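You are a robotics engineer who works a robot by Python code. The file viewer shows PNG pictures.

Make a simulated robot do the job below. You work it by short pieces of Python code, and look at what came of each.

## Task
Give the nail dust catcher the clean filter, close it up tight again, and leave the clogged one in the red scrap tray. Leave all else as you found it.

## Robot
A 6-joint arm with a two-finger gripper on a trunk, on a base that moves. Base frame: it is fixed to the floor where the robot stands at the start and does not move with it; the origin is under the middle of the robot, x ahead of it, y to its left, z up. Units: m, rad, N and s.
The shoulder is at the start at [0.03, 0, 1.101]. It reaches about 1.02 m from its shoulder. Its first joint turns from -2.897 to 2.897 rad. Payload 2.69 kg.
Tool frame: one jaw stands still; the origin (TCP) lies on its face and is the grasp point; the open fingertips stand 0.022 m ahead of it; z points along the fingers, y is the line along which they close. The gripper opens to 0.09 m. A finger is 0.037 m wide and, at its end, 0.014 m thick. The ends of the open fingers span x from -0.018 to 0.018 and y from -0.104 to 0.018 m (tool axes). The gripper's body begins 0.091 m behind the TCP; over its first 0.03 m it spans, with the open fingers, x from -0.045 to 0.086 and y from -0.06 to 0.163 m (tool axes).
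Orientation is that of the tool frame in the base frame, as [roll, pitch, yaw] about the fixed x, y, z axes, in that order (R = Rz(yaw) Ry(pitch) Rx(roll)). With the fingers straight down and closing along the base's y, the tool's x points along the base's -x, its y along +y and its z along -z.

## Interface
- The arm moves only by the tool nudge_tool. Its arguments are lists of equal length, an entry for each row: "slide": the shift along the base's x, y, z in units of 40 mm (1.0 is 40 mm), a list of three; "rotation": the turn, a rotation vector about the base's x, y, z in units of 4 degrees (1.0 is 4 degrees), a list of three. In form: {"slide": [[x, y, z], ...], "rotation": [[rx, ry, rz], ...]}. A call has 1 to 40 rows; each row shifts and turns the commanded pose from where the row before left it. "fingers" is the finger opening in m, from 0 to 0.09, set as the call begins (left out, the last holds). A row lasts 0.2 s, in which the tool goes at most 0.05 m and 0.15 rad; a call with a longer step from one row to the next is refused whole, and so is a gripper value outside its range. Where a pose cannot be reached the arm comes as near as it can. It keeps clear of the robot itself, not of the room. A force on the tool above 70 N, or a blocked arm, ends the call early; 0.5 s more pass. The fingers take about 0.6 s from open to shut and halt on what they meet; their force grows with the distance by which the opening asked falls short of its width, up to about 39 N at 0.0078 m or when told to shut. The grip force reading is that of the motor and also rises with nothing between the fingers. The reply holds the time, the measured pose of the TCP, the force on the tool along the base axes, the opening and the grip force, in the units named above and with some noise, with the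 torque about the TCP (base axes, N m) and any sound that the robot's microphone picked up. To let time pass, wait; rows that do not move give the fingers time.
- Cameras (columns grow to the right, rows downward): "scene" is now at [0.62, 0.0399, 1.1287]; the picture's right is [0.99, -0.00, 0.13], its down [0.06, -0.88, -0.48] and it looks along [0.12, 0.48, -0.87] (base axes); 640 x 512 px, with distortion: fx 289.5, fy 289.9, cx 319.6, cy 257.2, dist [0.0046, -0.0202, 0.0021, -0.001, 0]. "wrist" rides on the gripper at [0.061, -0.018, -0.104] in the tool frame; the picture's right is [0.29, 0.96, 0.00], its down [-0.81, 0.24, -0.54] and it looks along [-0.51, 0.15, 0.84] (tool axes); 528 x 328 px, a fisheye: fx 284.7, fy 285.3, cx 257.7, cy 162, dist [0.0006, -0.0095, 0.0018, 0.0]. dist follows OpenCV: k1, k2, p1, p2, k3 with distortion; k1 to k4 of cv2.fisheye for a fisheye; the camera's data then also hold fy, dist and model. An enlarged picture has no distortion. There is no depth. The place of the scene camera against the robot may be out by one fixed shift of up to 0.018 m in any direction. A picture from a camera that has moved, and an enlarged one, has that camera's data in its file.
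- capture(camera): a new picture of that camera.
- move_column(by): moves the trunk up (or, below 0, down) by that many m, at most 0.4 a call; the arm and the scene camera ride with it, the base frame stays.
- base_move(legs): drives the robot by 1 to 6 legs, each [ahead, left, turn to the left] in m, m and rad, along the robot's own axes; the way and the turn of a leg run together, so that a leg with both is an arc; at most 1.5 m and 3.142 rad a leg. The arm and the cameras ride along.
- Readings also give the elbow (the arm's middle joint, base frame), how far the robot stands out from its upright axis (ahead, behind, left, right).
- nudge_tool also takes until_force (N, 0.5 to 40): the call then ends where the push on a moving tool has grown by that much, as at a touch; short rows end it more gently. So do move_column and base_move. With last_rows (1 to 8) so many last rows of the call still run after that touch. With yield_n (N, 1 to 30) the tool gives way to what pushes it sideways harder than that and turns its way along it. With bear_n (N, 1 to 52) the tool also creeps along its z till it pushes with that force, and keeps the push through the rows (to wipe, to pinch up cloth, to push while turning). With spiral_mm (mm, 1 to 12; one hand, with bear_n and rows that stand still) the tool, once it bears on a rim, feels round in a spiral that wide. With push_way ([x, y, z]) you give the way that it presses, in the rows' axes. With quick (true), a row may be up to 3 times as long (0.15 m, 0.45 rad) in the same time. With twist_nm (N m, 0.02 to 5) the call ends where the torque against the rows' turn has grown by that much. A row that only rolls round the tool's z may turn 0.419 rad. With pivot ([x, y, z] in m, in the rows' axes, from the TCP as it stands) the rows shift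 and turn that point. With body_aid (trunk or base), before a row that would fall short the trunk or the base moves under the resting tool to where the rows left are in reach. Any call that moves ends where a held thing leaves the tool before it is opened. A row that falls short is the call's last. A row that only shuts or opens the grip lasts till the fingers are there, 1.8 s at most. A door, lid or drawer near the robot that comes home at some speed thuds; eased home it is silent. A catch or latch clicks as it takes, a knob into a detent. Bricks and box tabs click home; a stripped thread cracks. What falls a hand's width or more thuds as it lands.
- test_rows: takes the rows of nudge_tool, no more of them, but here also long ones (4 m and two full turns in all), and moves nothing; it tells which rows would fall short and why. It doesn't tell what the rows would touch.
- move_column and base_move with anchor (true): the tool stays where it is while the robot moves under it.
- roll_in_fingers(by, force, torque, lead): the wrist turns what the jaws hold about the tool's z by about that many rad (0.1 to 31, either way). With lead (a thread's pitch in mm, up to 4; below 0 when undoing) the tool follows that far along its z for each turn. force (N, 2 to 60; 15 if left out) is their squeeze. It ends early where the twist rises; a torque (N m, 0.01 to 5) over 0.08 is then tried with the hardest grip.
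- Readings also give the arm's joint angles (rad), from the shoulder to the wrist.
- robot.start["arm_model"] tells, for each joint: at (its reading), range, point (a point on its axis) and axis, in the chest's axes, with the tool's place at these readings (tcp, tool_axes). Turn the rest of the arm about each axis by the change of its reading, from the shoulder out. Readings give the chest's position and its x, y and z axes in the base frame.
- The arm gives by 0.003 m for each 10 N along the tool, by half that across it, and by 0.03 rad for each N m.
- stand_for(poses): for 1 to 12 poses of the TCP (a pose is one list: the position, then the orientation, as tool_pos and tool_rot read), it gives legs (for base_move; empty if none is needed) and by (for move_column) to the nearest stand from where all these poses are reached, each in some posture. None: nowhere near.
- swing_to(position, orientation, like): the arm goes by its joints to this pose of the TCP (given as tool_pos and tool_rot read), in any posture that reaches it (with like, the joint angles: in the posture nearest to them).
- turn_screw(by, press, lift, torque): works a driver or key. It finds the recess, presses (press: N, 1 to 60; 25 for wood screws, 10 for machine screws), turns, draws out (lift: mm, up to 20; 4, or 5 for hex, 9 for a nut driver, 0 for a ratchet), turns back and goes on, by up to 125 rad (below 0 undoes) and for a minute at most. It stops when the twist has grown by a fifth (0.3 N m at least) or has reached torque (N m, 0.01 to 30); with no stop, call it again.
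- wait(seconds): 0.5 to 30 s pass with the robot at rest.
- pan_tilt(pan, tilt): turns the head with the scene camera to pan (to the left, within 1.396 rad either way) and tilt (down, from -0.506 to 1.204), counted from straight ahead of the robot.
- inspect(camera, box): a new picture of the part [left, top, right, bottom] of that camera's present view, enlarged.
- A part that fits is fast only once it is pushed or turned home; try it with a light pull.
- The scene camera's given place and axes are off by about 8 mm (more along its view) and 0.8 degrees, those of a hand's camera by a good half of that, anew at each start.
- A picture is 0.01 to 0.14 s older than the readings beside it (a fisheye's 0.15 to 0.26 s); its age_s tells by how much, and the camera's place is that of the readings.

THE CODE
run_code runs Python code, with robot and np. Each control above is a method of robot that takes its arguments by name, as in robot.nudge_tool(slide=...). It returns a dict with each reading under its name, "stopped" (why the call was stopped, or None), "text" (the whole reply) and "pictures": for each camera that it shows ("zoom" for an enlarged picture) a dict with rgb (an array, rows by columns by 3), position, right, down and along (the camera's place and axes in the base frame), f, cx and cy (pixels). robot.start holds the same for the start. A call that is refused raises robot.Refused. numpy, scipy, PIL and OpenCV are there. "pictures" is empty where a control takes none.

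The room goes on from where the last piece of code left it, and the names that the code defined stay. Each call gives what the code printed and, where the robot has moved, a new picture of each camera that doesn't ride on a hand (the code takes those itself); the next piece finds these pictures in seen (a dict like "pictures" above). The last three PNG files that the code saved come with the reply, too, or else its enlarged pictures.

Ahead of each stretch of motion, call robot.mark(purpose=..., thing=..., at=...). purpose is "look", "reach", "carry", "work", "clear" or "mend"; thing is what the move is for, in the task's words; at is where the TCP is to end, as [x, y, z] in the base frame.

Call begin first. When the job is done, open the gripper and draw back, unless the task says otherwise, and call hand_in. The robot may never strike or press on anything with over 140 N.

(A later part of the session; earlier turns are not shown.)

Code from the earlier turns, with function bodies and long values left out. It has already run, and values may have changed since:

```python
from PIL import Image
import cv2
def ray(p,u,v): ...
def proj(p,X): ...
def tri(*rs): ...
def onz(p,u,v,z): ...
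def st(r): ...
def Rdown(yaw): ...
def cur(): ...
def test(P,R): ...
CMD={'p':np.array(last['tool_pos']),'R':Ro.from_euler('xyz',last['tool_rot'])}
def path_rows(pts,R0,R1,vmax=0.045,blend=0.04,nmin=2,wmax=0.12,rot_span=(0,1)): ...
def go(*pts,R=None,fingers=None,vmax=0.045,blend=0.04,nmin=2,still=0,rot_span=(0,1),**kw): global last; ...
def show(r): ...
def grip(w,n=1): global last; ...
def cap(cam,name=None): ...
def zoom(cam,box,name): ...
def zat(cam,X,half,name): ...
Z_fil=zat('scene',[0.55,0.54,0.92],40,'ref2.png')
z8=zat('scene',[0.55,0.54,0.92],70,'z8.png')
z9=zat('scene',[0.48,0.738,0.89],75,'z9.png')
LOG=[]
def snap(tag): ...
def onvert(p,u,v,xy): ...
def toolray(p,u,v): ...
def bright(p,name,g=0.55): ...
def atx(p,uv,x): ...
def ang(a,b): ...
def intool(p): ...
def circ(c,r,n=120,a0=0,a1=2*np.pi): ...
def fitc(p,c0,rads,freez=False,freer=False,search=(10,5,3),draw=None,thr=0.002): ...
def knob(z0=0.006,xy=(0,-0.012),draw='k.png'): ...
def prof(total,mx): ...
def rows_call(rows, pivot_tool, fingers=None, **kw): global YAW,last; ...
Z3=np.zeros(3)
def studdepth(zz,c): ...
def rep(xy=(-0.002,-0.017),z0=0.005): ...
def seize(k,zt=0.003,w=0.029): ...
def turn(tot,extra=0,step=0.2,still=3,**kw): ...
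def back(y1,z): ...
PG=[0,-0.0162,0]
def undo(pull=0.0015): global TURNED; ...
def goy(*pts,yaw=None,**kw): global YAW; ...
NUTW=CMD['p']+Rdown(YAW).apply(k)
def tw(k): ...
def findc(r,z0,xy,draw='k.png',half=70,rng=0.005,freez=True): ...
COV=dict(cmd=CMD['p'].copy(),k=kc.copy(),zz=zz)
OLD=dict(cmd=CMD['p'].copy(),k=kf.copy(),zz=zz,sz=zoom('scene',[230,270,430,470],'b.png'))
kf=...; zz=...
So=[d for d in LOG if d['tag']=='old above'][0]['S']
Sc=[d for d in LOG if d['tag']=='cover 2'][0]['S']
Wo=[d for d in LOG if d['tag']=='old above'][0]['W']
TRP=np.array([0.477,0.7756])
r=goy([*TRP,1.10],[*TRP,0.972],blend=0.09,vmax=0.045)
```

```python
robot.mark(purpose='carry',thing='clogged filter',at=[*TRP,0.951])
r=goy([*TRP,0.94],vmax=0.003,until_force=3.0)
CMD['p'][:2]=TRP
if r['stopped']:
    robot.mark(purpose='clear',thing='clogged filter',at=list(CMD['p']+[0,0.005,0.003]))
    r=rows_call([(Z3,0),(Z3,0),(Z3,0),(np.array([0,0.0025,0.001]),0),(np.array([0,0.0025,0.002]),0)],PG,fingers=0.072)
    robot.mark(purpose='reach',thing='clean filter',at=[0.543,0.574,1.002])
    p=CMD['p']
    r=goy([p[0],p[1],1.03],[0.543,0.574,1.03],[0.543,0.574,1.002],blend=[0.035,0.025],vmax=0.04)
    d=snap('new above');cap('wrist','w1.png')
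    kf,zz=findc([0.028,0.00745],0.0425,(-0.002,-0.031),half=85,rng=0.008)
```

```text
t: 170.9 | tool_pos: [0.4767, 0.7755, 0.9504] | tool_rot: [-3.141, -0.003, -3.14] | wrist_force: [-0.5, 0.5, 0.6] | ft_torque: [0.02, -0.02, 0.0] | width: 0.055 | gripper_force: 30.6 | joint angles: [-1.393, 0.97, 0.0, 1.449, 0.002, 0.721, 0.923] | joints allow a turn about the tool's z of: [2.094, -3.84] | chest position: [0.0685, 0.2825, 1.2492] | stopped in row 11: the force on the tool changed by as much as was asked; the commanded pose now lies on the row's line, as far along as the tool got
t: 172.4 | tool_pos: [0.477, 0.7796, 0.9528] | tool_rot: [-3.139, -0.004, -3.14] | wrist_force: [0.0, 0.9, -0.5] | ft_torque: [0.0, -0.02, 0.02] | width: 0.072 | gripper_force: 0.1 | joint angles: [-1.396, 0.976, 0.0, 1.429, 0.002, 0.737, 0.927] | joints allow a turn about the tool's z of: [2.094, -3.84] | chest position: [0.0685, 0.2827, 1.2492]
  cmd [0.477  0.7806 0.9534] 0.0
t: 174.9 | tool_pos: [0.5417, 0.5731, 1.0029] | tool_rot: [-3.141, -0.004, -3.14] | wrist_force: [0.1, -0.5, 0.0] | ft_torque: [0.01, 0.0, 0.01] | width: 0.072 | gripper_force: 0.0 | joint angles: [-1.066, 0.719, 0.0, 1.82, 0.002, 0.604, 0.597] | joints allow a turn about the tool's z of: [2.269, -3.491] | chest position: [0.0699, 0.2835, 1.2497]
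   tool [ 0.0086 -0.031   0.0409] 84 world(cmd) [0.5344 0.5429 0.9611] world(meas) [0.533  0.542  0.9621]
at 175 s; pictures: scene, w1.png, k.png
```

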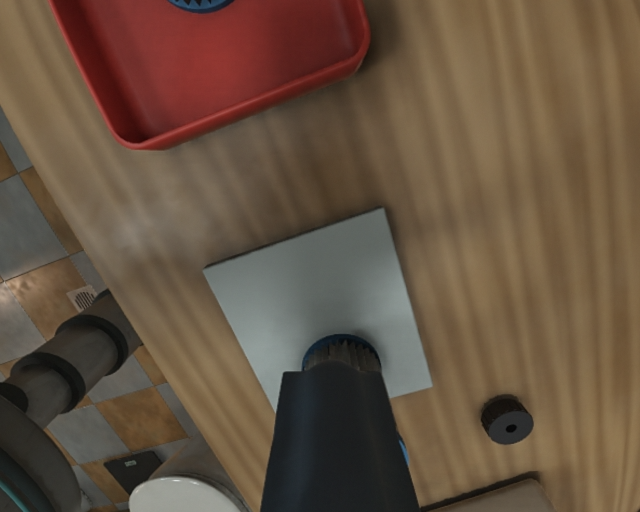

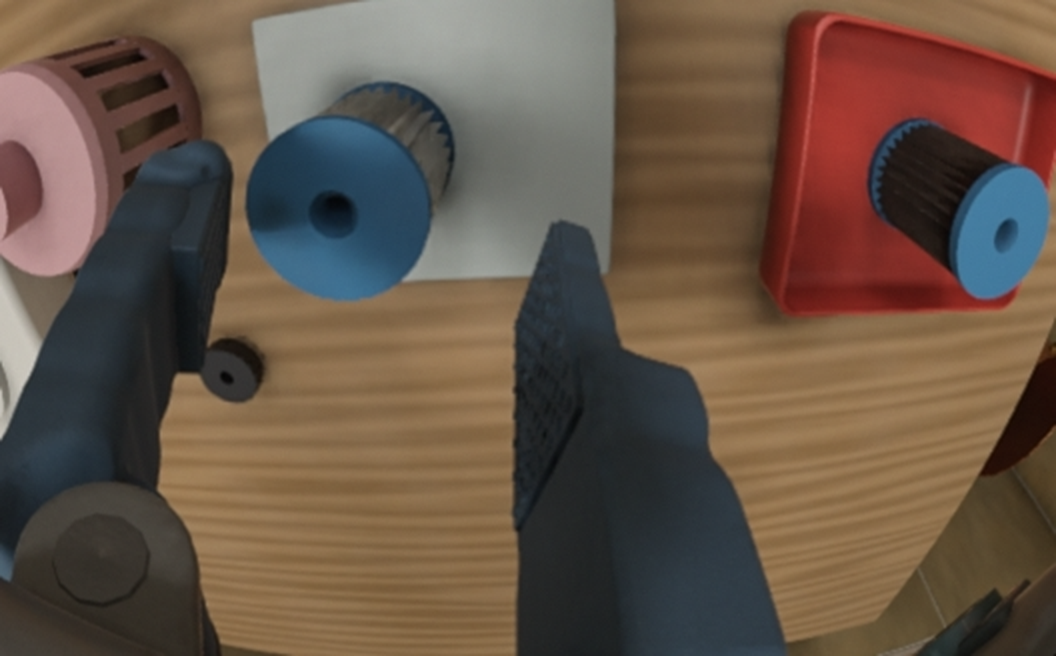

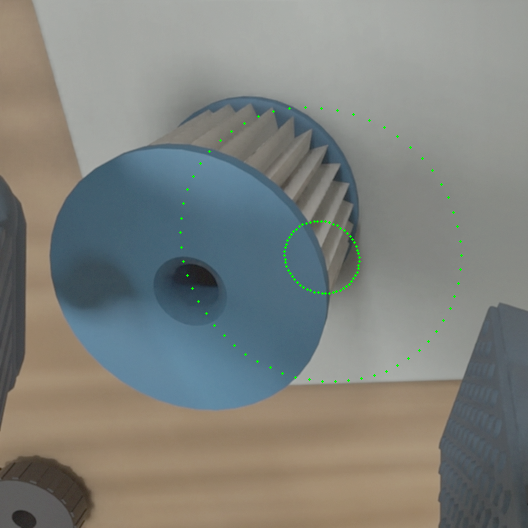

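```python
c0=onz(zz,190,291,0.0425)
kf,zz=findc([0.028,0.00745],0.0425,c0[:2],half=85,rng=0.002)
L={d['tag']:d for d in LOG}
Sn=L['new above']['S']
print('pad now (scene)',[onz(Sn,*uv,0.882) for uv in [(205,269),(384,208),(432,386)]])
Wn=L['new above']['W']
print('pad now (wrist)',[onz(Wn,u/2,v/2,0.885) for u,v in [(254,20),(610,272)]])
print('pad before (wrist)',[onz(Wo,u/2,v/2,0.885) for u,v in [(859,120),(1009,143)]])
print('filter base, old above',onz(Wo,926/2,38/2,0.887),' tray',onz(L['tray']['W'],44/2,232/2,0.887),' now',onz(Wn,454/2,155/2,0.887))
print('nut now',onz(Wn,226/2,378/2,0.892),onz(Wo,776/2,196/2,0.892))
ims=[]
for t in ('cover above','old above','old gripped','old up','tray'):
    ims.append(L[t]['W']['rgb'])
ims.append(Wn['rgb'])
Image.fromarray(np.vstack([np.hstack(ims[:2]),np.hstack(ims[2:4]),np.hstack(ims[4:6])])).save('a.png')
```

```text
tool [-0.0062 -0.0555  0.0407] 232 world(cmd) [0.5492 0.5185 0.9613] world(meas) [0.5478 0.5176 0.9622]
pad now (scene) [array([0.4718, 0.5844, 0.882 ]), array([0.5774, 0.6216, 0.882 ]), array([0.6204, 0.497 , 0.882 ])]
pad now (wrist) [array([0.5088, 0.4549, 0.885 ]), array([0.5767, 0.6277, 0.885 ])]
pad before (wrist) [array([0.623 , 0.4994, 0.885 ]), array([0.5759, 0.6309, 0.885 ])]
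filter base, old above [0.5548 0.5215 0.887 ]  tray [0.5449 0.5659 0.887 ]  now [0.545  0.5489 0.887 ]
nut now [0.687  0.4583 0.892 ] [0.6855 0.4642 0.892 ]
at 175 s; pictures: k.png, a.png
```

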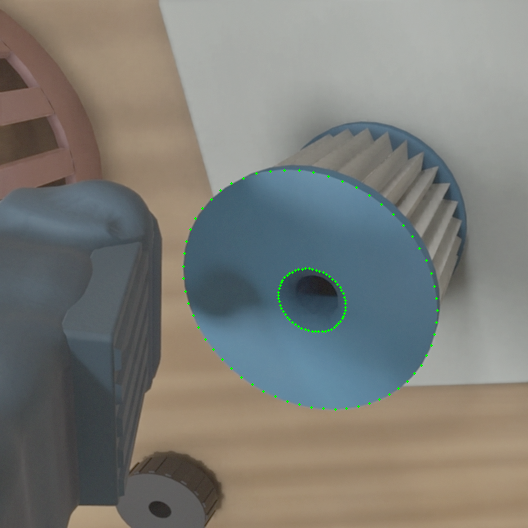

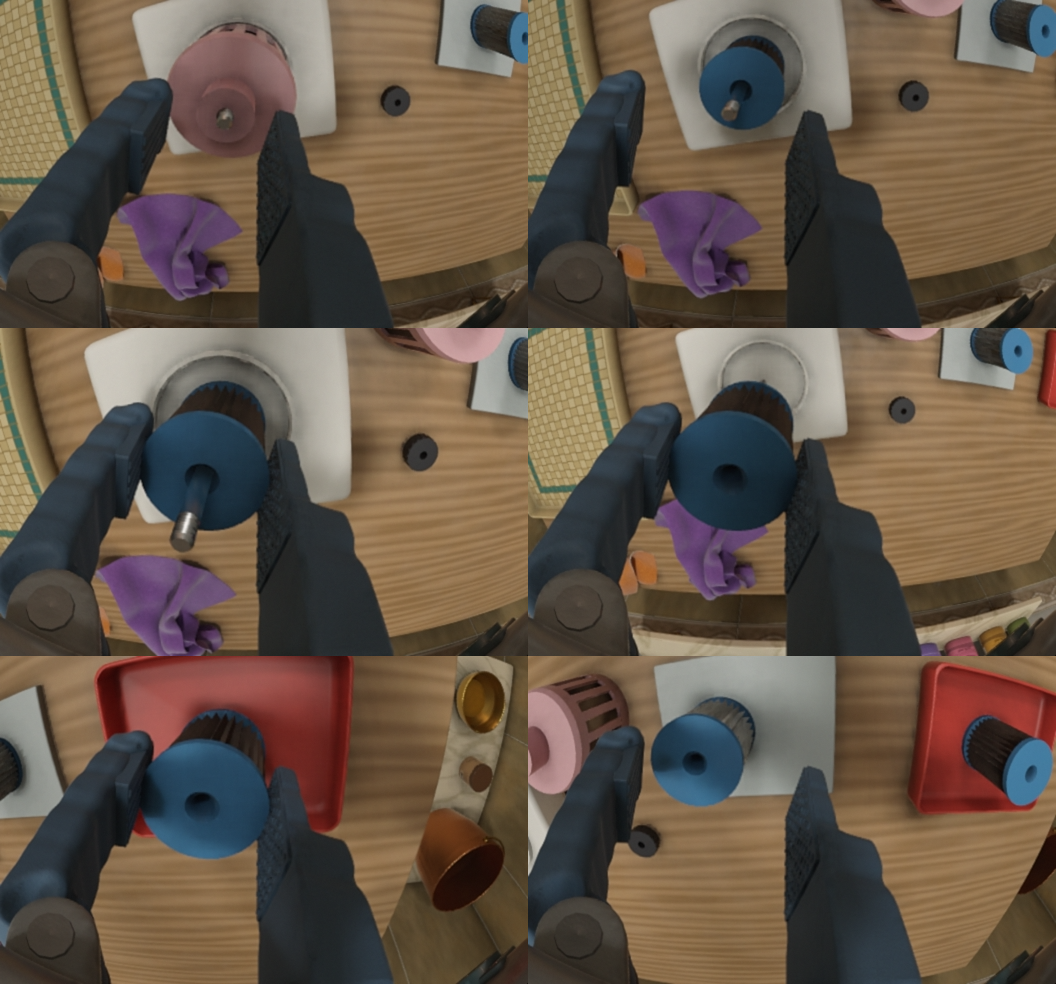

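```python
robot.mark(purpose='reach',thing='clean filter',at=[0.5488,0.5465,0.957])
r=goy([0.5488,0.5535,0.998],[0.5488,0.5525,0.957],[0.5488,0.5470,0.957],blend=[0.008,0.010],vmax=0.014)
kf,zz=findc([0.028,0.00745],-0.002,(-0.002,-0.024),half=100)
```

```text
t: 176.5 | tool_pos: [0.5473, 0.5466, 0.9575] | tool_rot: [-3.141, -0.004, -3.14] | wrist_force: [0.5, 0.4, 0.4] | ft_torque: [0.02, -0.01, -0.02] | width: 0.072 | gripper_force: 0.2 | joint angles: [-1.019, 0.792, 0.0, 1.847, 0.002, 0.504, 0.55] | joints allow a turn about the tool's z of: [2.443, -3.491] | chest position: [0.0701, 0.2833, 1.2497]
   tool [ 0.0029 -0.0314 -0.0032] 77 world(cmd) [0.5459 0.5156 0.9602] world(meas) [0.5445 0.5151 0.9607]
at 177 s; pictures: scene, k.png
```

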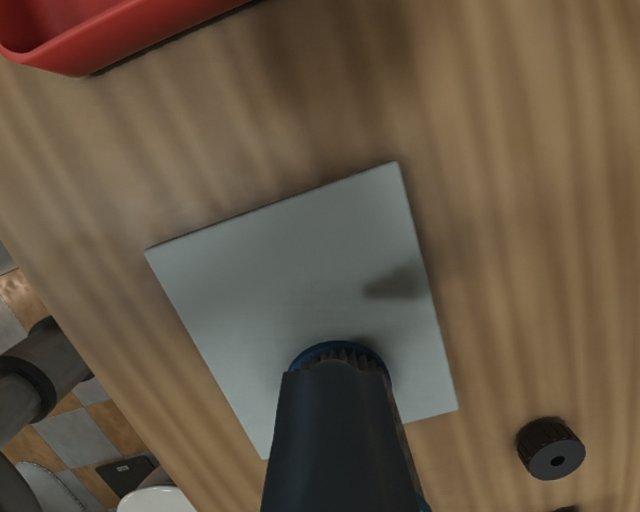

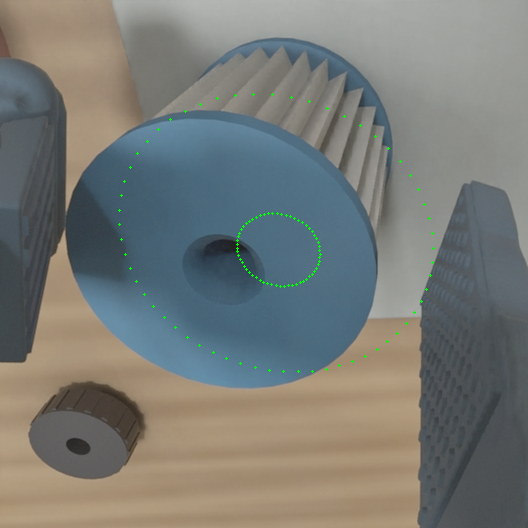

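```python
c0=onz(zz,223,269,-0.002)
kf,zz=findc([0.028,0.00745],-0.002,c0[:2],half=100,rng=0.002)
import time;time.sleep(1.0)
kf,zz=findc([0.028,0.00745],-0.002,c0[:2],half=100,rng=0.002)
W=cap('wrist','w1.png')
```

```text
tool [-0.0038 -0.0403 -0.0037] 230 world(cmd) [0.5526 0.5066 0.9607] world(meas) [0.5511 0.5063 0.9612]
   tool [-0.0038 -0.0403 -0.0037] 229 world(cmd) [0.5526 0.5066 0.9607] world(meas) [0.5511 0.5063 0.9612]
at 177 s; pictures: k.png, w1.png
```

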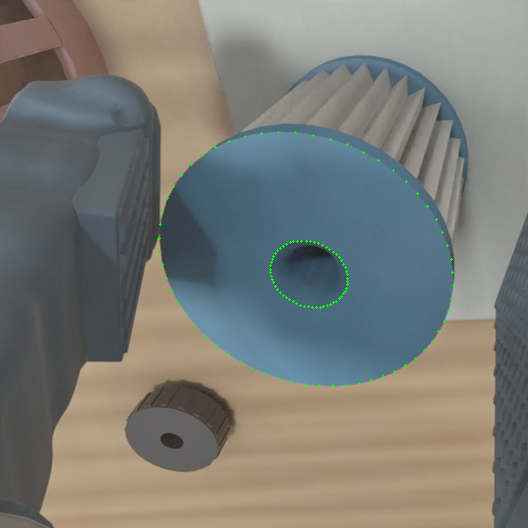

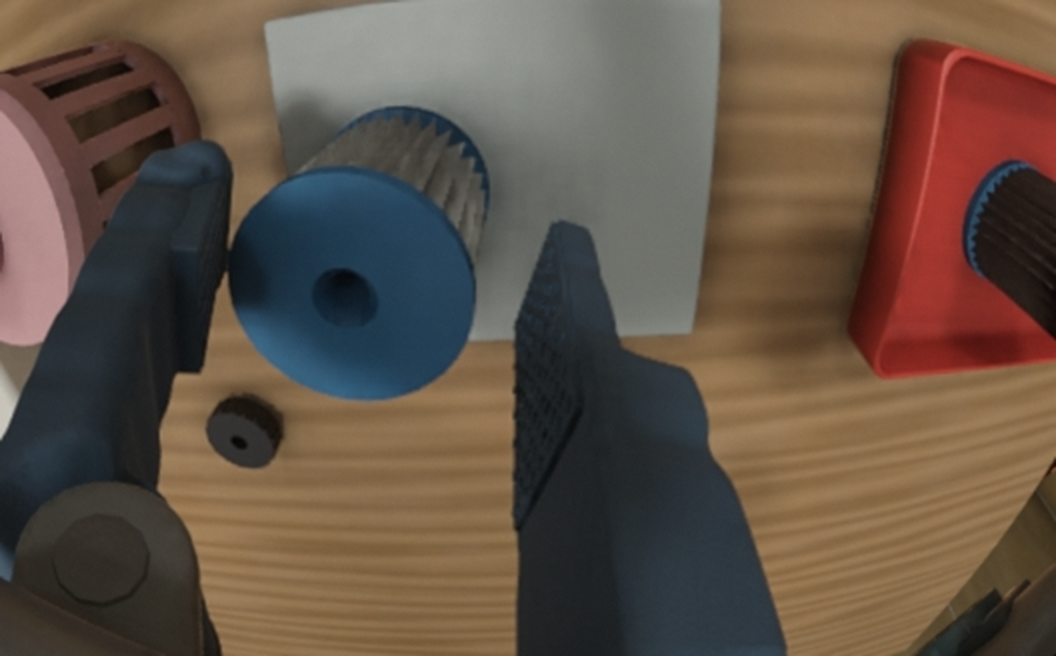

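```python
robot.mark(purpose='reach',thing='clean filter',at=[0.5524,0.5345,0.957])
r=goy([0.5524,0.5345,0.957],vmax=0.005)
r=grip(0.049,5)
kf,zz=findc([0.028,0.00745],-0.002,(-0.002,-0.024),half=100)
```

```text
t: 177.6 | tool_pos: [0.5517, 0.5337, 0.9569] | tool_rot: [-3.141, -0.003, -3.14] | wrist_force: [-0.3, 0.6, -0.1] | ft_torque: [-0.03, 0.0, 0.03] | width: 0.072 | gripper_force: 0.0 | joint angles: [-0.995, 0.789, 0.0, 1.855, 0.002, 0.497, 0.524] | joints allow a turn about the tool's z of: [2.443, -3.491] | chest position: [0.0701, 0.2833, 1.2497]
t: 179.2 | tool_pos: [0.5514, 0.5335, 0.957] | tool_rot: [-3.14, -0.008, -3.141] | wrist_force: [0.4, -0.1, -0.5] | mean force: [-0.06, 0.08, 0.12] | ft_torque: [0.03, 0.0, 0.0] | width: 0.0539 | gripper_force: 22.6 | joint angles: [-0.995, 0.789, 0.0, 1.855, 0.003, 0.501, 0.522] | joints allow a turn about the tool's z of: [2.443, -3.491] | chest position: [0.0701, 0.2833, 1.2497]
   tool [-0.0004 -0.0272 -0.0047] 214 world(cmd) [0.5528 0.5074 0.9617] world(meas) [0.5519 0.5064 0.9617]
at 179 s; pictures: scene, k.png
```

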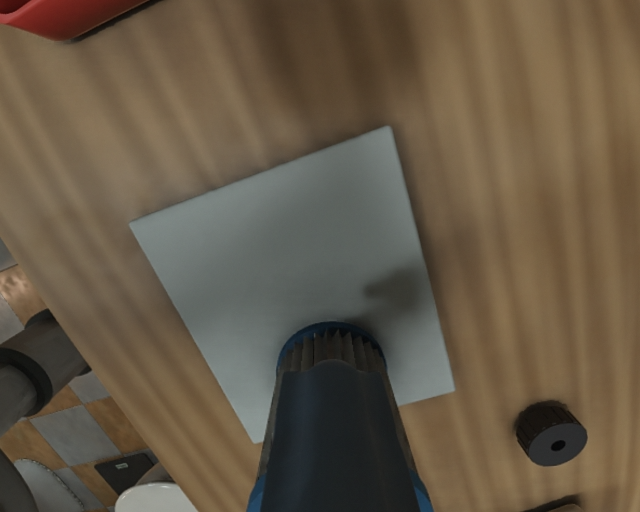

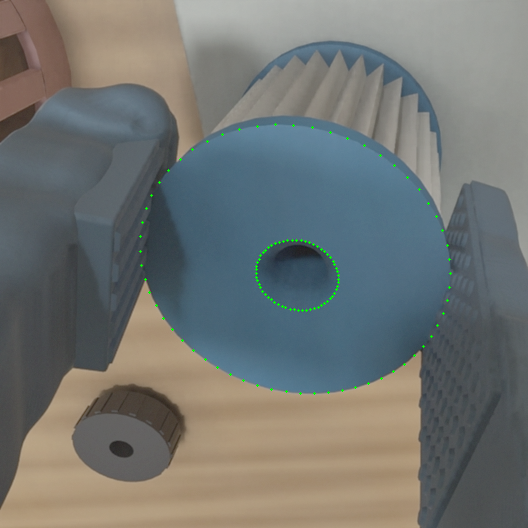

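```python
robot.mark(purpose='carry',thing='clean filter',at=[0.700,0.3068,1.003])
p=CMD['p']
r=goy([p[0],p[1],1.132],[0.700,0.3068,1.128],blend=0.07,vmax=0.04,fingers=0.049)
kf,zz=findc([0.028,0.00745],-0.002,(-0.002,-0.023),half=100)
d=snap('new up')
sn=zoom('scene',[230,210,430,410],'b.png')
def pair(a,b,name,g=0.65): Image.fromarray((255*(np.hstack([a['rgb'],b['rgb']])/255.)**g).astype(np.uint8)).save(name)
pair(OLD['sup'],sn,'b.png');pair(OLD['zup'],zz,'k.png')
```

```text
t: 182.2 | tool_pos: [0.6999, 0.3059, 1.1274] | tool_rot: [-3.14, -0.008, -3.141] | wrist_force: [-0.1, -0.1, -0.1] | ft_torque: [0.06, 0.0, -0.04] | width: 0.0539 | gripper_force: 22.8 | joint angles: [-0.536, 0.644, 0.0, 1.538, -0.002, 0.963, 0.068] | joints allow a turn about the tool's z of: [2.793, -2.967] | chest position: [0.0702, 0.2788, 1.2491]
   tool [-0.0005 -0.0271 -0.0047] 207 world(cmd) [0.7005 0.2797 1.1327] world(meas) [0.7004 0.2788 1.1321]
at 182 s; pictures: scene, b.png, k.png
```

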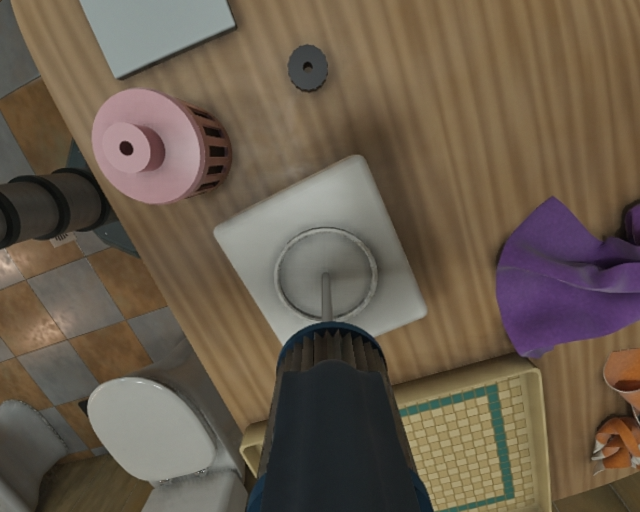

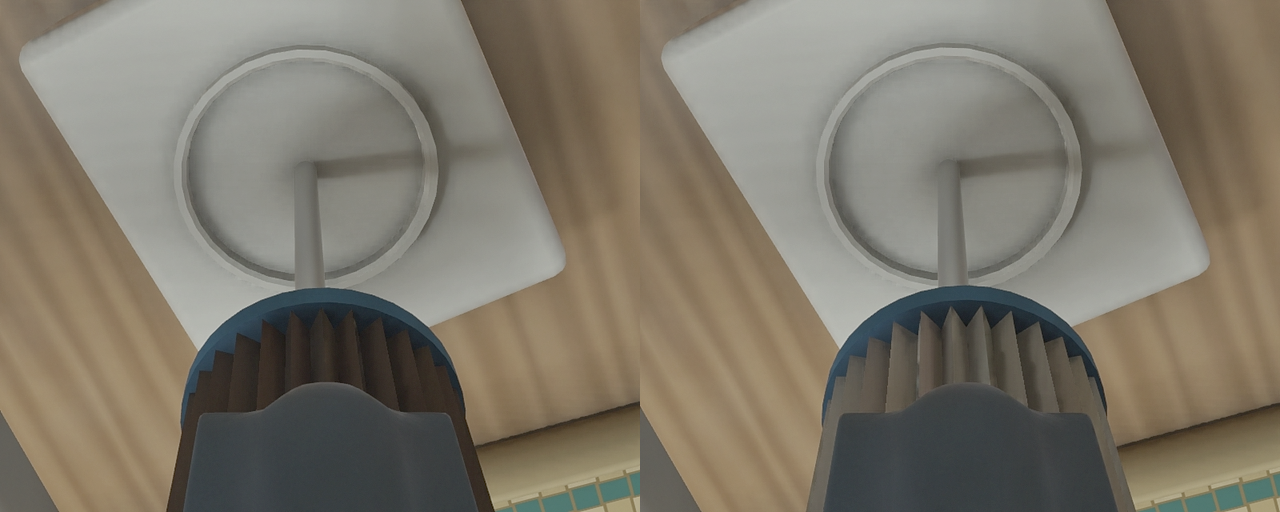

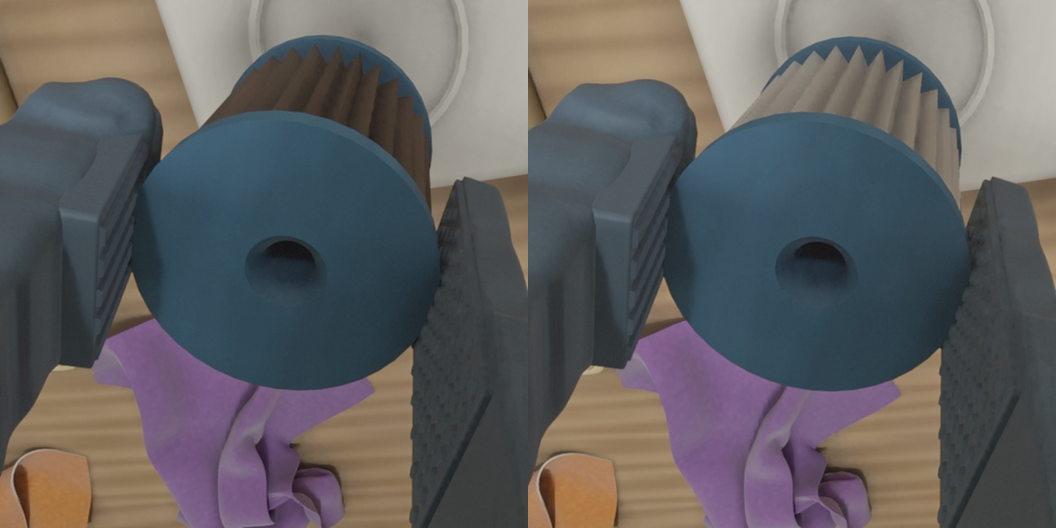

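```python
robot.mark(purpose='carry',thing='clean filter',at=[0.700,0.3065,1.002])
r=goy([0.700,0.3065,0.995],vmax=0.005,until_force=4)
CMD['p'][:2]=[0.700,0.3065]
kf,zz=findc([0.028,0.00745],0.001,(-0.002,-0.023),half=100)
pair(OLD['zz'],zz,'k.png')
```

```text
t: 188.1 | tool_pos: [0.6989, 0.3065, 1.0074] | tool_rot: [-3.14, -0.008, 3.14] | wrist_force: [-2.4, -1.2, 0.3] | ft_torque: [-0.01, -0.01, -0.05] | width: 0.0539 | gripper_force: 22.8 | joint angles: [-0.534, 0.82, 0.0, 1.581, -0.003, 0.744, 0.07] | joints allow a turn about the tool's z of: [2.793, -2.967] | chest position: [0.07, 0.2788, 1.2491] | stopped in row 27: the force on the tool changed by as much as was asked; the commanded pose now lies on the row's line, as far along as the tool got
   tool [-0.0006 -0.0271 -0.0045] 190 world(cmd) [0.7006 0.2794 1.0119] world(meas) [0.6995 0.2794 1.012 ]
at 188 s; pictures: scene, k.png
```

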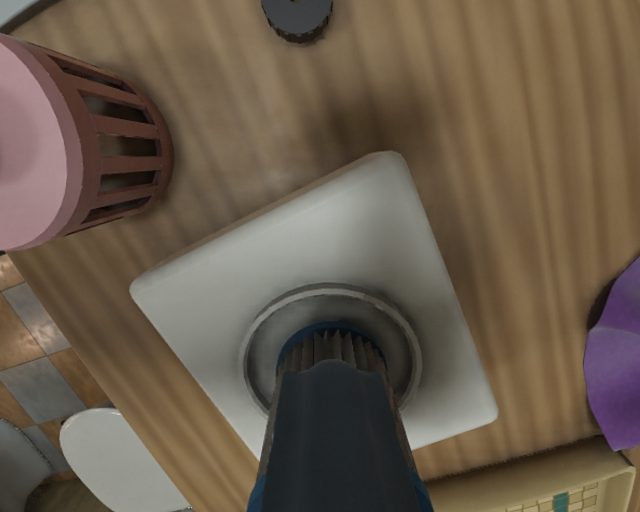

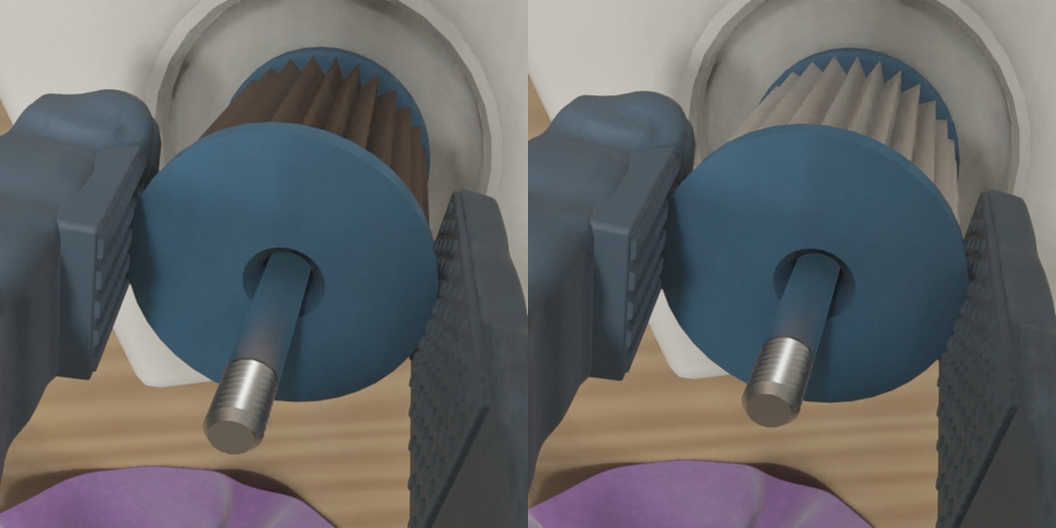

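```python
robot.mark(purpose='work',thing='clean filter',at=[0.699,0.306,1.002])
r=goy([0.699,0.306,1.005],[0.699,0.306,0.9995],vmax=0.002,blend=0.002,still=3,until_force=9)
kf,zz=findc([0.028,0.00745],0.001,(-0.002,-0.023),half=100)
pair(OLD['zz'],zz,'k.png')
```

```text
t: 190.3 | tool_pos: [0.6978, 0.305, 1.0021] | tool_rot: [-3.136, -0.007, -3.14] | wrist_force: [-2.6, -0.6, 6.2] | mean force: [-1.86, -1.11, 6.24] | ft_torque: [-0.08, 0.02, 0.0] | width: 0.0539 | gripper_force: 22.6 | joint angles: [-0.534, 0.829, 0.0, 1.581, -0.007, 0.737, 0.072] | joints allow a turn about the tool's z of: [2.793, -2.967] | chest position: [0.0703, 0.2795, 1.2482]
   tool [-0.0006 -0.0271 -0.0046] 187 world(cmd) [0.6996 0.2789 1.0041] world(meas) [0.6984 0.2779 1.0068]
at 190 s; pictures: scene, k.png
```

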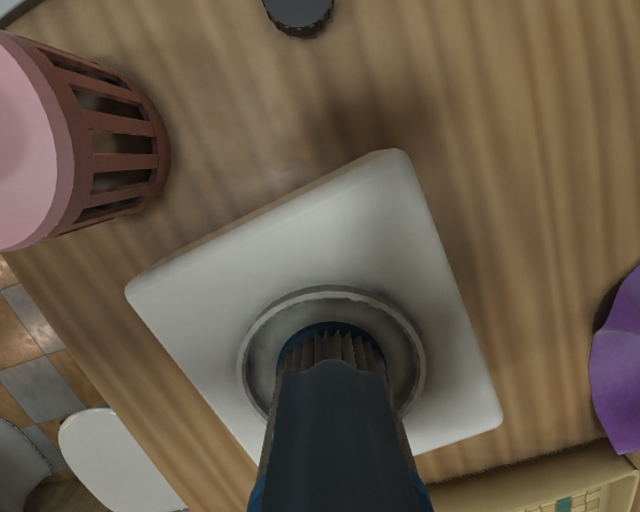

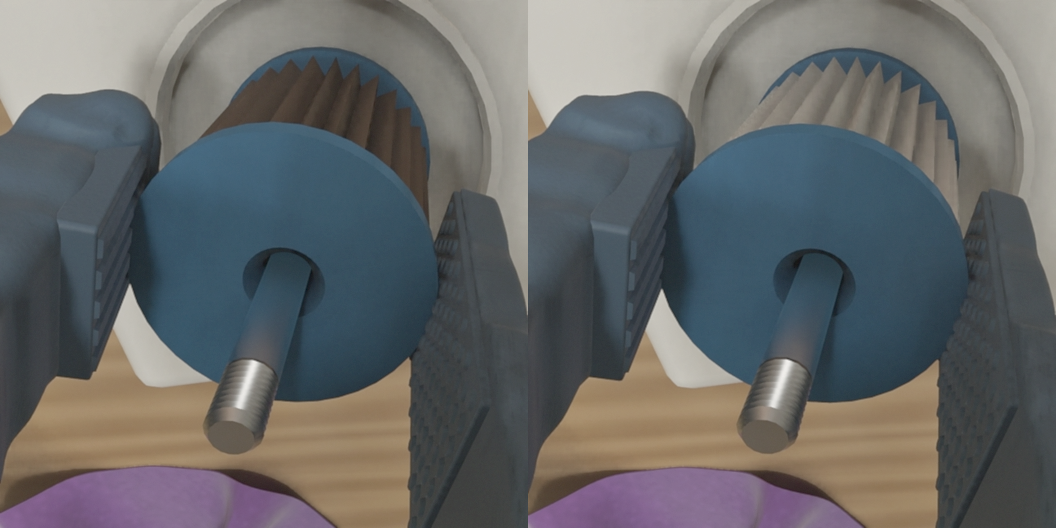

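```python
robot.mark(purpose='clear',thing='clean filter',at=list(CMD['p']+[0,0.005,0.005]))
r=rows_call([(np.array([0,0,0.002]),0),(Z3,0),(Z3,0),(np.array([0,0.0025,0.001]),0),(np.array([0,0.0025,0.002]),0)],PG,fingers=0.070)
robot.mark(purpose='reach',thing='cover of the nail dust catcher',at=[0.565,0.414,1.02])
p=CMD['p']
r=goy([p[0],p[1],1.10],[0.565,0.414,1.09],[0.565,0.414,1.02],blend=[0.03,0.06],vmax=0.04)
d=snap('cover again');cap('wrist','w1.png')
kc,zz=findc([0.0162],0.0425,(-0.002,-0.020),half=85,rng=0.008)
```

```text
t: 191.7 | tool_pos: [0.6983, 0.3108, 1.0036] | tool_rot: [-3.136, -0.007, -3.14] | wrist_force: [0.1, 0.0, -0.1] | ft_torque: [-0.01, 0.02, -0.02] | width: 0.0701 | gripper_force: 0.0 | joint angles: [-0.543, 0.826, 0.0, 1.581, -0.007, 0.74, 0.08] | joints allow a turn about the tool's z of: [2.793, -2.967] | chest position: [0.0699, 0.28, 1.2494]
  cmd [0.699  0.311  1.0045] 0.0
t: 194.1 | tool_pos: [0.5646, 0.4133, 1.0202] | tool_rot: [-3.14, -0.005, 3.14] | wrist_force: [0.0, 0.5, 0.6] | ft_torque: [0.0, -0.03, -0.01] | width: 0.0701 | gripper_force: 0.1 | joint angles: [-0.77, 0.609, 0.0, 1.991, 0.0, 0.543, 0.304] | joints allow a turn about the tool's z of: [2.618, -3.316] | chest position: [0.0691, 0.2808, 1.2496]
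   tool [-0.0006 -0.0248  0.0416] 104 world(cmd) [0.5656 0.3892 0.9784] world(meas) [0.565  0.3884 0.9786]
at 194 s; pictures: scene, w1.png, k.png
```

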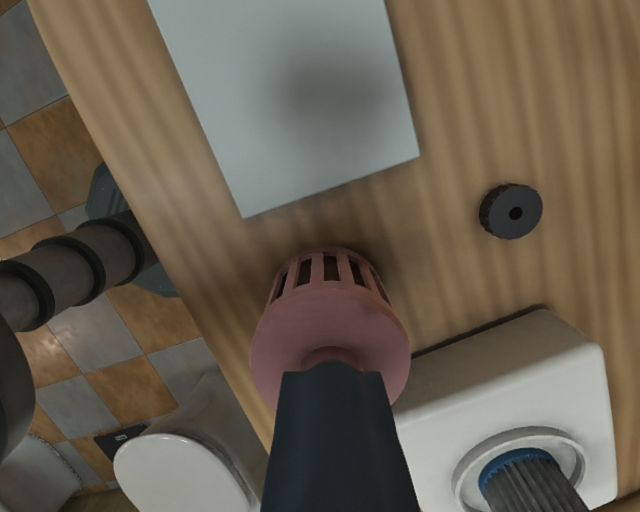

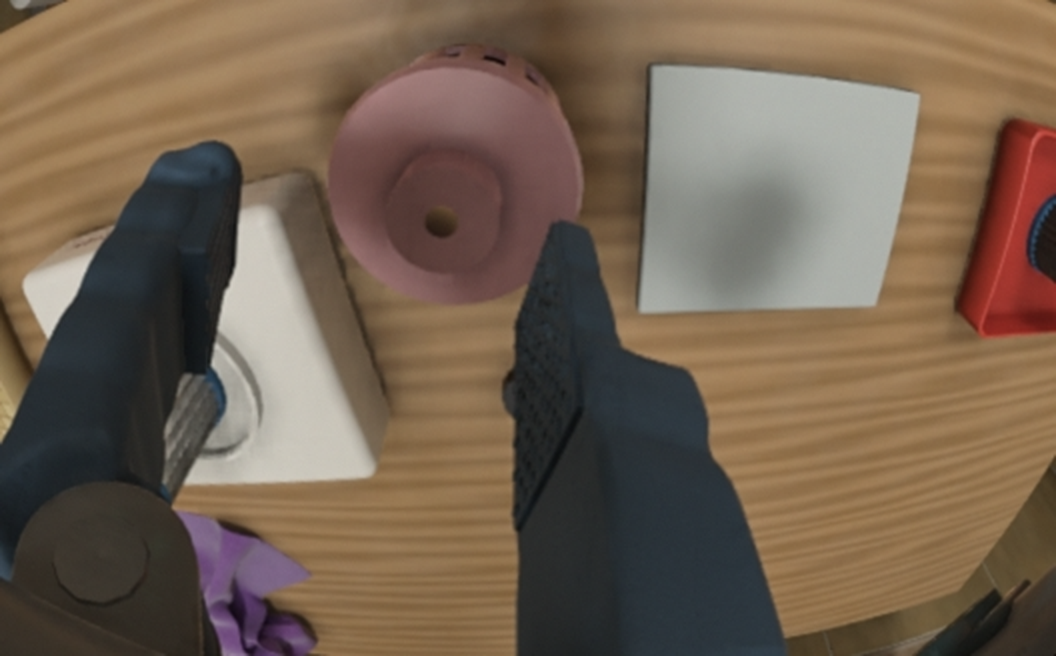

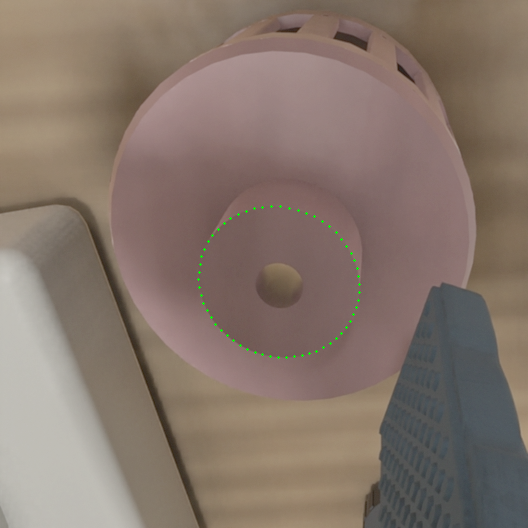

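```python
robot.mark(purpose='reach',thing='cover of the nail dust catcher',at=[0.5652,0.4046,0.985])
r=goy([0.5652,0.411,0.985],[0.5652,0.4046,0.985],blend=0.012,vmax=0.014,fingers=0.048)
kc,zz=findc([0.0162],0.008,(-0.002,-0.011),half=95)
if abs(kc[0])<0.002 and abs(kc[1]+0.0151)<0.002:
    r=grip(0.0245,5)
    kc,zz=findc([0.0162],0.010,(-0.002,-0.011),half=95)
    pair(COV['zz'],zz,'k.png')
```

```text
t: 195.5 | tool_pos: [0.5631, 0.4038, 0.9853] | tool_rot: [3.141, -0.005, 3.14] | wrist_force: [-0.7, 0.0, -0.2] | ft_torque: [-0.02, 0.03, -0.03] | width: 0.0482 | gripper_force: 0.0 | joint angles: [-0.752, 0.677, 0.0, 1.995, 0.002, 0.471, 0.283] | joints allow a turn about the tool's z of: [2.618, -3.316] | chest position: [0.0692, 0.2807, 1.2496]
   tool [-0.0001 -0.0158  0.0056] 113 world(cmd) [0.5653 0.3888 0.9794] world(meas) [0.5631 0.388  0.9797]
t: 197.1 | tool_pos: [0.563, 0.4041, 0.9858] | tool_rot: [3.14, -0.005, -3.141] | wrist_force: [-0.2, 0.5, 1.3] | mean force: [-0.06, 0.06, 1.0] | ft_torque: [0.05, -0.05, 0.02] | width: 0.0296 | gripper_force: 22.4 | joint angles: [-0.75, 0.677, 0.0, 1.993, 0.007, 0.476, 0.278] | joints allow a turn about the tool's z of: [2.618, -3.316] | chest position: [0.0691, 0.2807, 1.2496]
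   tool [-0.0007 -0.0151  0.0059] 109 world(cmd) [0.5659 0.3895 0.9791] world(meas) [0.5637 0.389  0.9798]
at 197 s; pictures: scene, k.png
```

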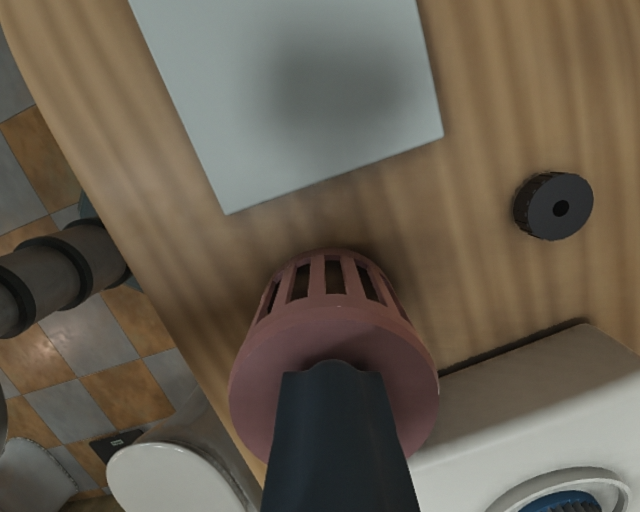

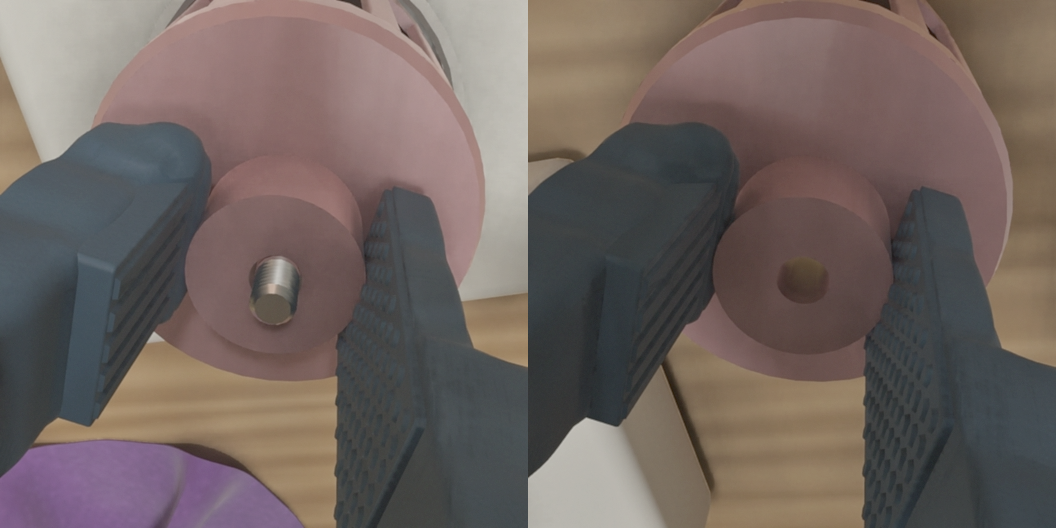

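```python
robot.mark(purpose='carry',thing='cover of the nail dust catcher',at=[0.6997,0.294,1.041])
p=CMD['p']
r=goy([p[0],p[1],1.178],[0.6997,0.294,1.178],[0.6997,0.294,1.166],blend=[0.06,0.012],vmax=0.035)
L={d['tag']:d for d in LOG}
def shift(a,b,box):
    x0,y0,x1,y1=box
    A=cv2.cvtColor(a['rgb'],cv2.COLOR_RGB2GRAY).astype(np.float32);B=cv2.cvtColor(b['rgb'],cv2.COLOR_RGB2GRAY).astype(np.float32)
    M=np.array([[1,0,x0],[0,1,y0]],np.float32)
    m=cv2.matchTemplate(B,A[y0:y1,x0:x1],cv2.TM_CCOEFF_NORMED);yy,xx=np.unravel_index(m.argmax(),m.shape);M[:,2]=xx,yy
    cc,M=cv2.findTransformECC(A[y0:y1,x0:x1],B,M,cv2.MOTION_TRANSLATION,(3,50,1e-5),None,3)
    return (M[:,2]-[x0,y0]).round(2),round(cc,3)
d=snap('cover back hi')
s1=shift(L['cover 2']['S'],d['S'],(325,130,385,180));print(s1,shift(L['cover 2']['S'],d['S'],(215,185,265,235)))
if np.abs(s1[0]).max()<5:
    r=goy([0.6997,0.294,1.080],vmax=0.018)
    d=snap('cover back lo')
    print('scene',[shift(L['cover 1']['S'],d['S'],b) for b in [(340,120,410,180),(175,205,235,265)]])
    print('wrist',[shift(L['cover 1']['W'],d['W'],b) for b in [(315,90,360,150),(130,2,170,50)]])
    pair(L['cover 1']['S'],d['S'],'a.png',0.9);pair(L['cover 1']['W'],d['W'],'b.png',0.8)
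    kc,zz=findc([0.0162],0.008,(-0.002,-0.011),half=50)
```

```text
t: 200.3 | tool_pos: [0.6995, 0.2923, 1.1667] | tool_rot: [3.141, -0.007, -3.141] | wrist_force: [-0.5, 0.2, 0.3] | ft_torque: [0.0, -0.03, -0.01] | width: 0.0296 | gripper_force: 22.6 | joint angles: [-0.513, 0.6, 0.0, 1.497, 0.0, 1.049, 0.045] | joints allow a turn about the tool's z of: [2.967, -2.967] | chest position: [0.0696, 0.2796, 1.2489]
(array([ 0.82, -0.88]), 0.999) (array([-0.1 ,  0.01]), 1.0)
t: 202.1 | tool_pos: [0.7001, 0.2941, 1.0806] | tool_rot: [3.141, -0.007, -3.141] | wrist_force: [0.4, -0.1, -1.5] | ft_torque: [0.01, 0.01, -0.01] | width: 0.0296 | gripper_force: 23.1 | joint angles: [-0.513, 0.707, 0.0, 1.566, 0.0, 0.874, 0.047] | joints allow a turn about the tool's z of: [2.967, -2.967] | chest position: [0.0699, 0.2796, 1.2489]
scene [(array([0.14, 0.94]), 0.998), (array([1.64, 0.98]), 0.999)]
wrist [(array([-1.09, -0.97]), 0.997), (array([1.56, 0.66]), 0.999)]
   tool [-0.0007 -0.0151  0.0058] 120 world(cmd) [0.7004 0.2789 1.0742] world(meas) [0.7007 0.279  1.0748]
at 202 s; pictures: scene, a.png, b.png, k.png
```

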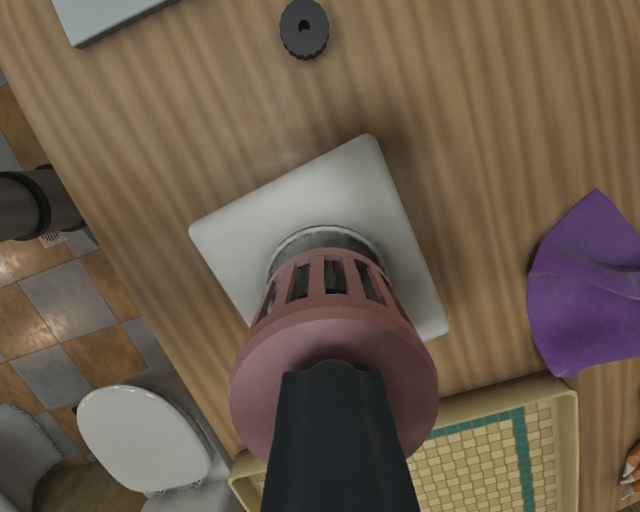

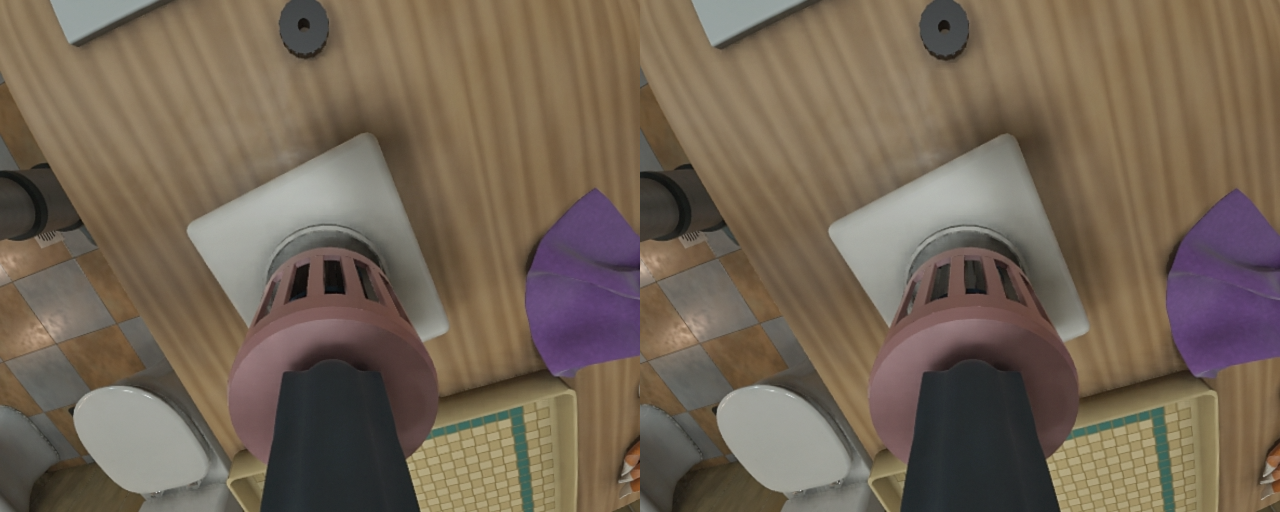

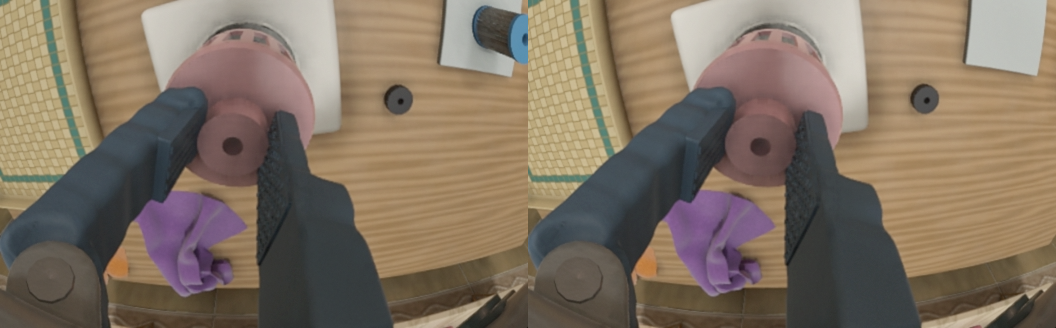

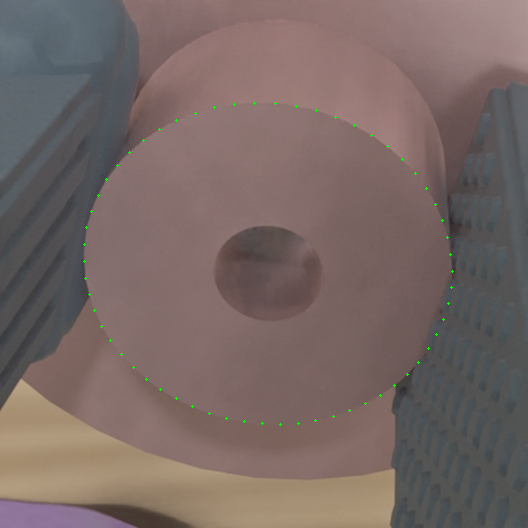

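```python
robot.mark(purpose='carry',thing='cover of the nail dust catcher',at=[0.6995,0.294,1.040])
r=goy([0.6995,0.2938,1.037],vmax=0.003,until_force=7,still=3)
kc,zz=findc([0.0162],0.010,(-0.002,-0.011),half=95)
pair(COV['zz'],zz,'k.png')
d=snap('cover seated')
print('scene',[shift(L['cover gripped']['S'],d['S'],b) for b in [(350,115,420,175),(150,215,215,275)]])
```

```text
t: 206.1 | tool_pos: [0.7004, 0.2935, 1.0414] | tool_rot: [-3.139, -0.009, 3.141] | wrist_force: [-1.2, -0.6, 1.5] | ft_torque: [-0.06, 0.0, -0.02] | width: 0.0296 | gripper_force: 22.6 | joint angles: [-0.515, 0.764, 0.0, 1.578, -0.002, 0.805, 0.049] | joints allow a turn about the tool's z of: [2.967, -2.967] | chest position: [0.0694, 0.2795, 1.2489] | stopped in row 17: the force on the tool changed by as much as was asked; the commanded pose now lies on the row's line, as far along as the tool got
   tool [-0.0007 -0.0151  0.0059] 109 world(cmd) [0.7011 0.2784 1.0355] world(meas) [0.701  0.2784 1.0355]
scene [(array([-0.82,  0.02]), 0.998), (array([-0.19,  0.37]), 0.999)]
at 206 s; pictures: scene, k.png
```

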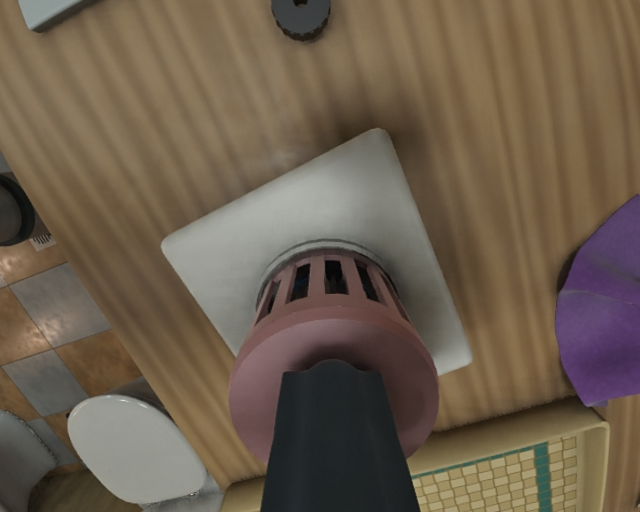

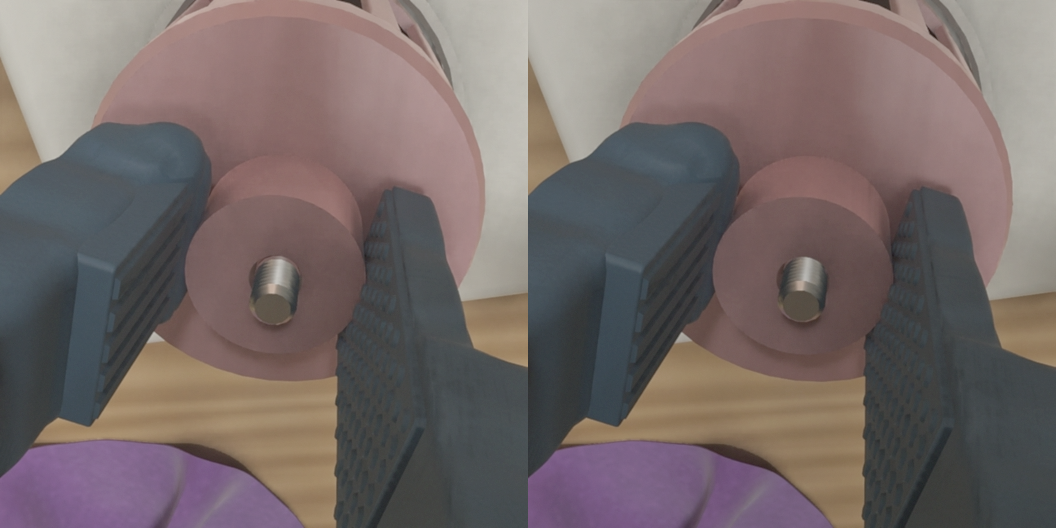

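```python
CMD['p'][:2]=[0.6995,0.2938];CMD['p'][2]=1.0408
robot.mark(purpose='clear',thing='cover of the nail dust catcher',at=list(CMD['p']+[0,0.005,0.003]))
r=rows_call([(Z3,0),(Z3,0),(Z3,0),(np.array([0,0.0025,0.001]),0),(np.array([0,0.0025,0.002]),0)],PG,fingers=0.048)
robot.mark(purpose='reach',thing='knob of the nail dust catcher',at=[0.685,0.481,0.935])
p=CMD['p']
r=goy([p[0],p[1],1.10],[0.685,0.481,1.08],[0.685,0.481,0.935],blend=[0.03,0.07],vmax=0.04)
k=rep((-0.002,-0.019),0.043)
```

```text
t: 207.9 | tool_pos: [0.6993, 0.3004, 1.0459] | tool_rot: [-3.139, -0.009, 3.141] | wrist_force: [0.0, -0.5, 0.4] | ft_torque: [0.02, 0.01, 0.03] | width: 0.0476 | gripper_force: 0.0 | joint angles: [-0.522, 0.759, 0.0, 1.578, -0.003, 0.81, 0.058] | joints allow a turn about the tool's z of: [2.967, -2.967] | chest position: [0.0697, 0.2798, 1.2489]
  cmd [0.6995 0.2988 1.0438] 0.0
t: 210.4 | tool_pos: [0.6836, 0.4815, 0.9351] | tool_rot: [-3.139, -0.009, 3.139] | wrist_force: [0.6, -0.3, 0.7] | ft_torque: [0.01, 0.0, -0.01] | width: 0.0476 | gripper_force: 0.0 | joint angles: [-0.815, 0.983, 0.0, 1.477, 0.002, 0.688, 0.347] | joints allow a turn about the tool's z of: [2.618, -3.316] | chest position: [0.0702, 0.2812, 1.2494]
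   knob tool [-0.0005 -0.0231  0.0434] 203 world(cmd) [0.6855 0.4579 0.8916] world(meas) [0.6836 0.4583 0.8918] stud 0.0093
at 210 s; pictures: scene, k.png
```

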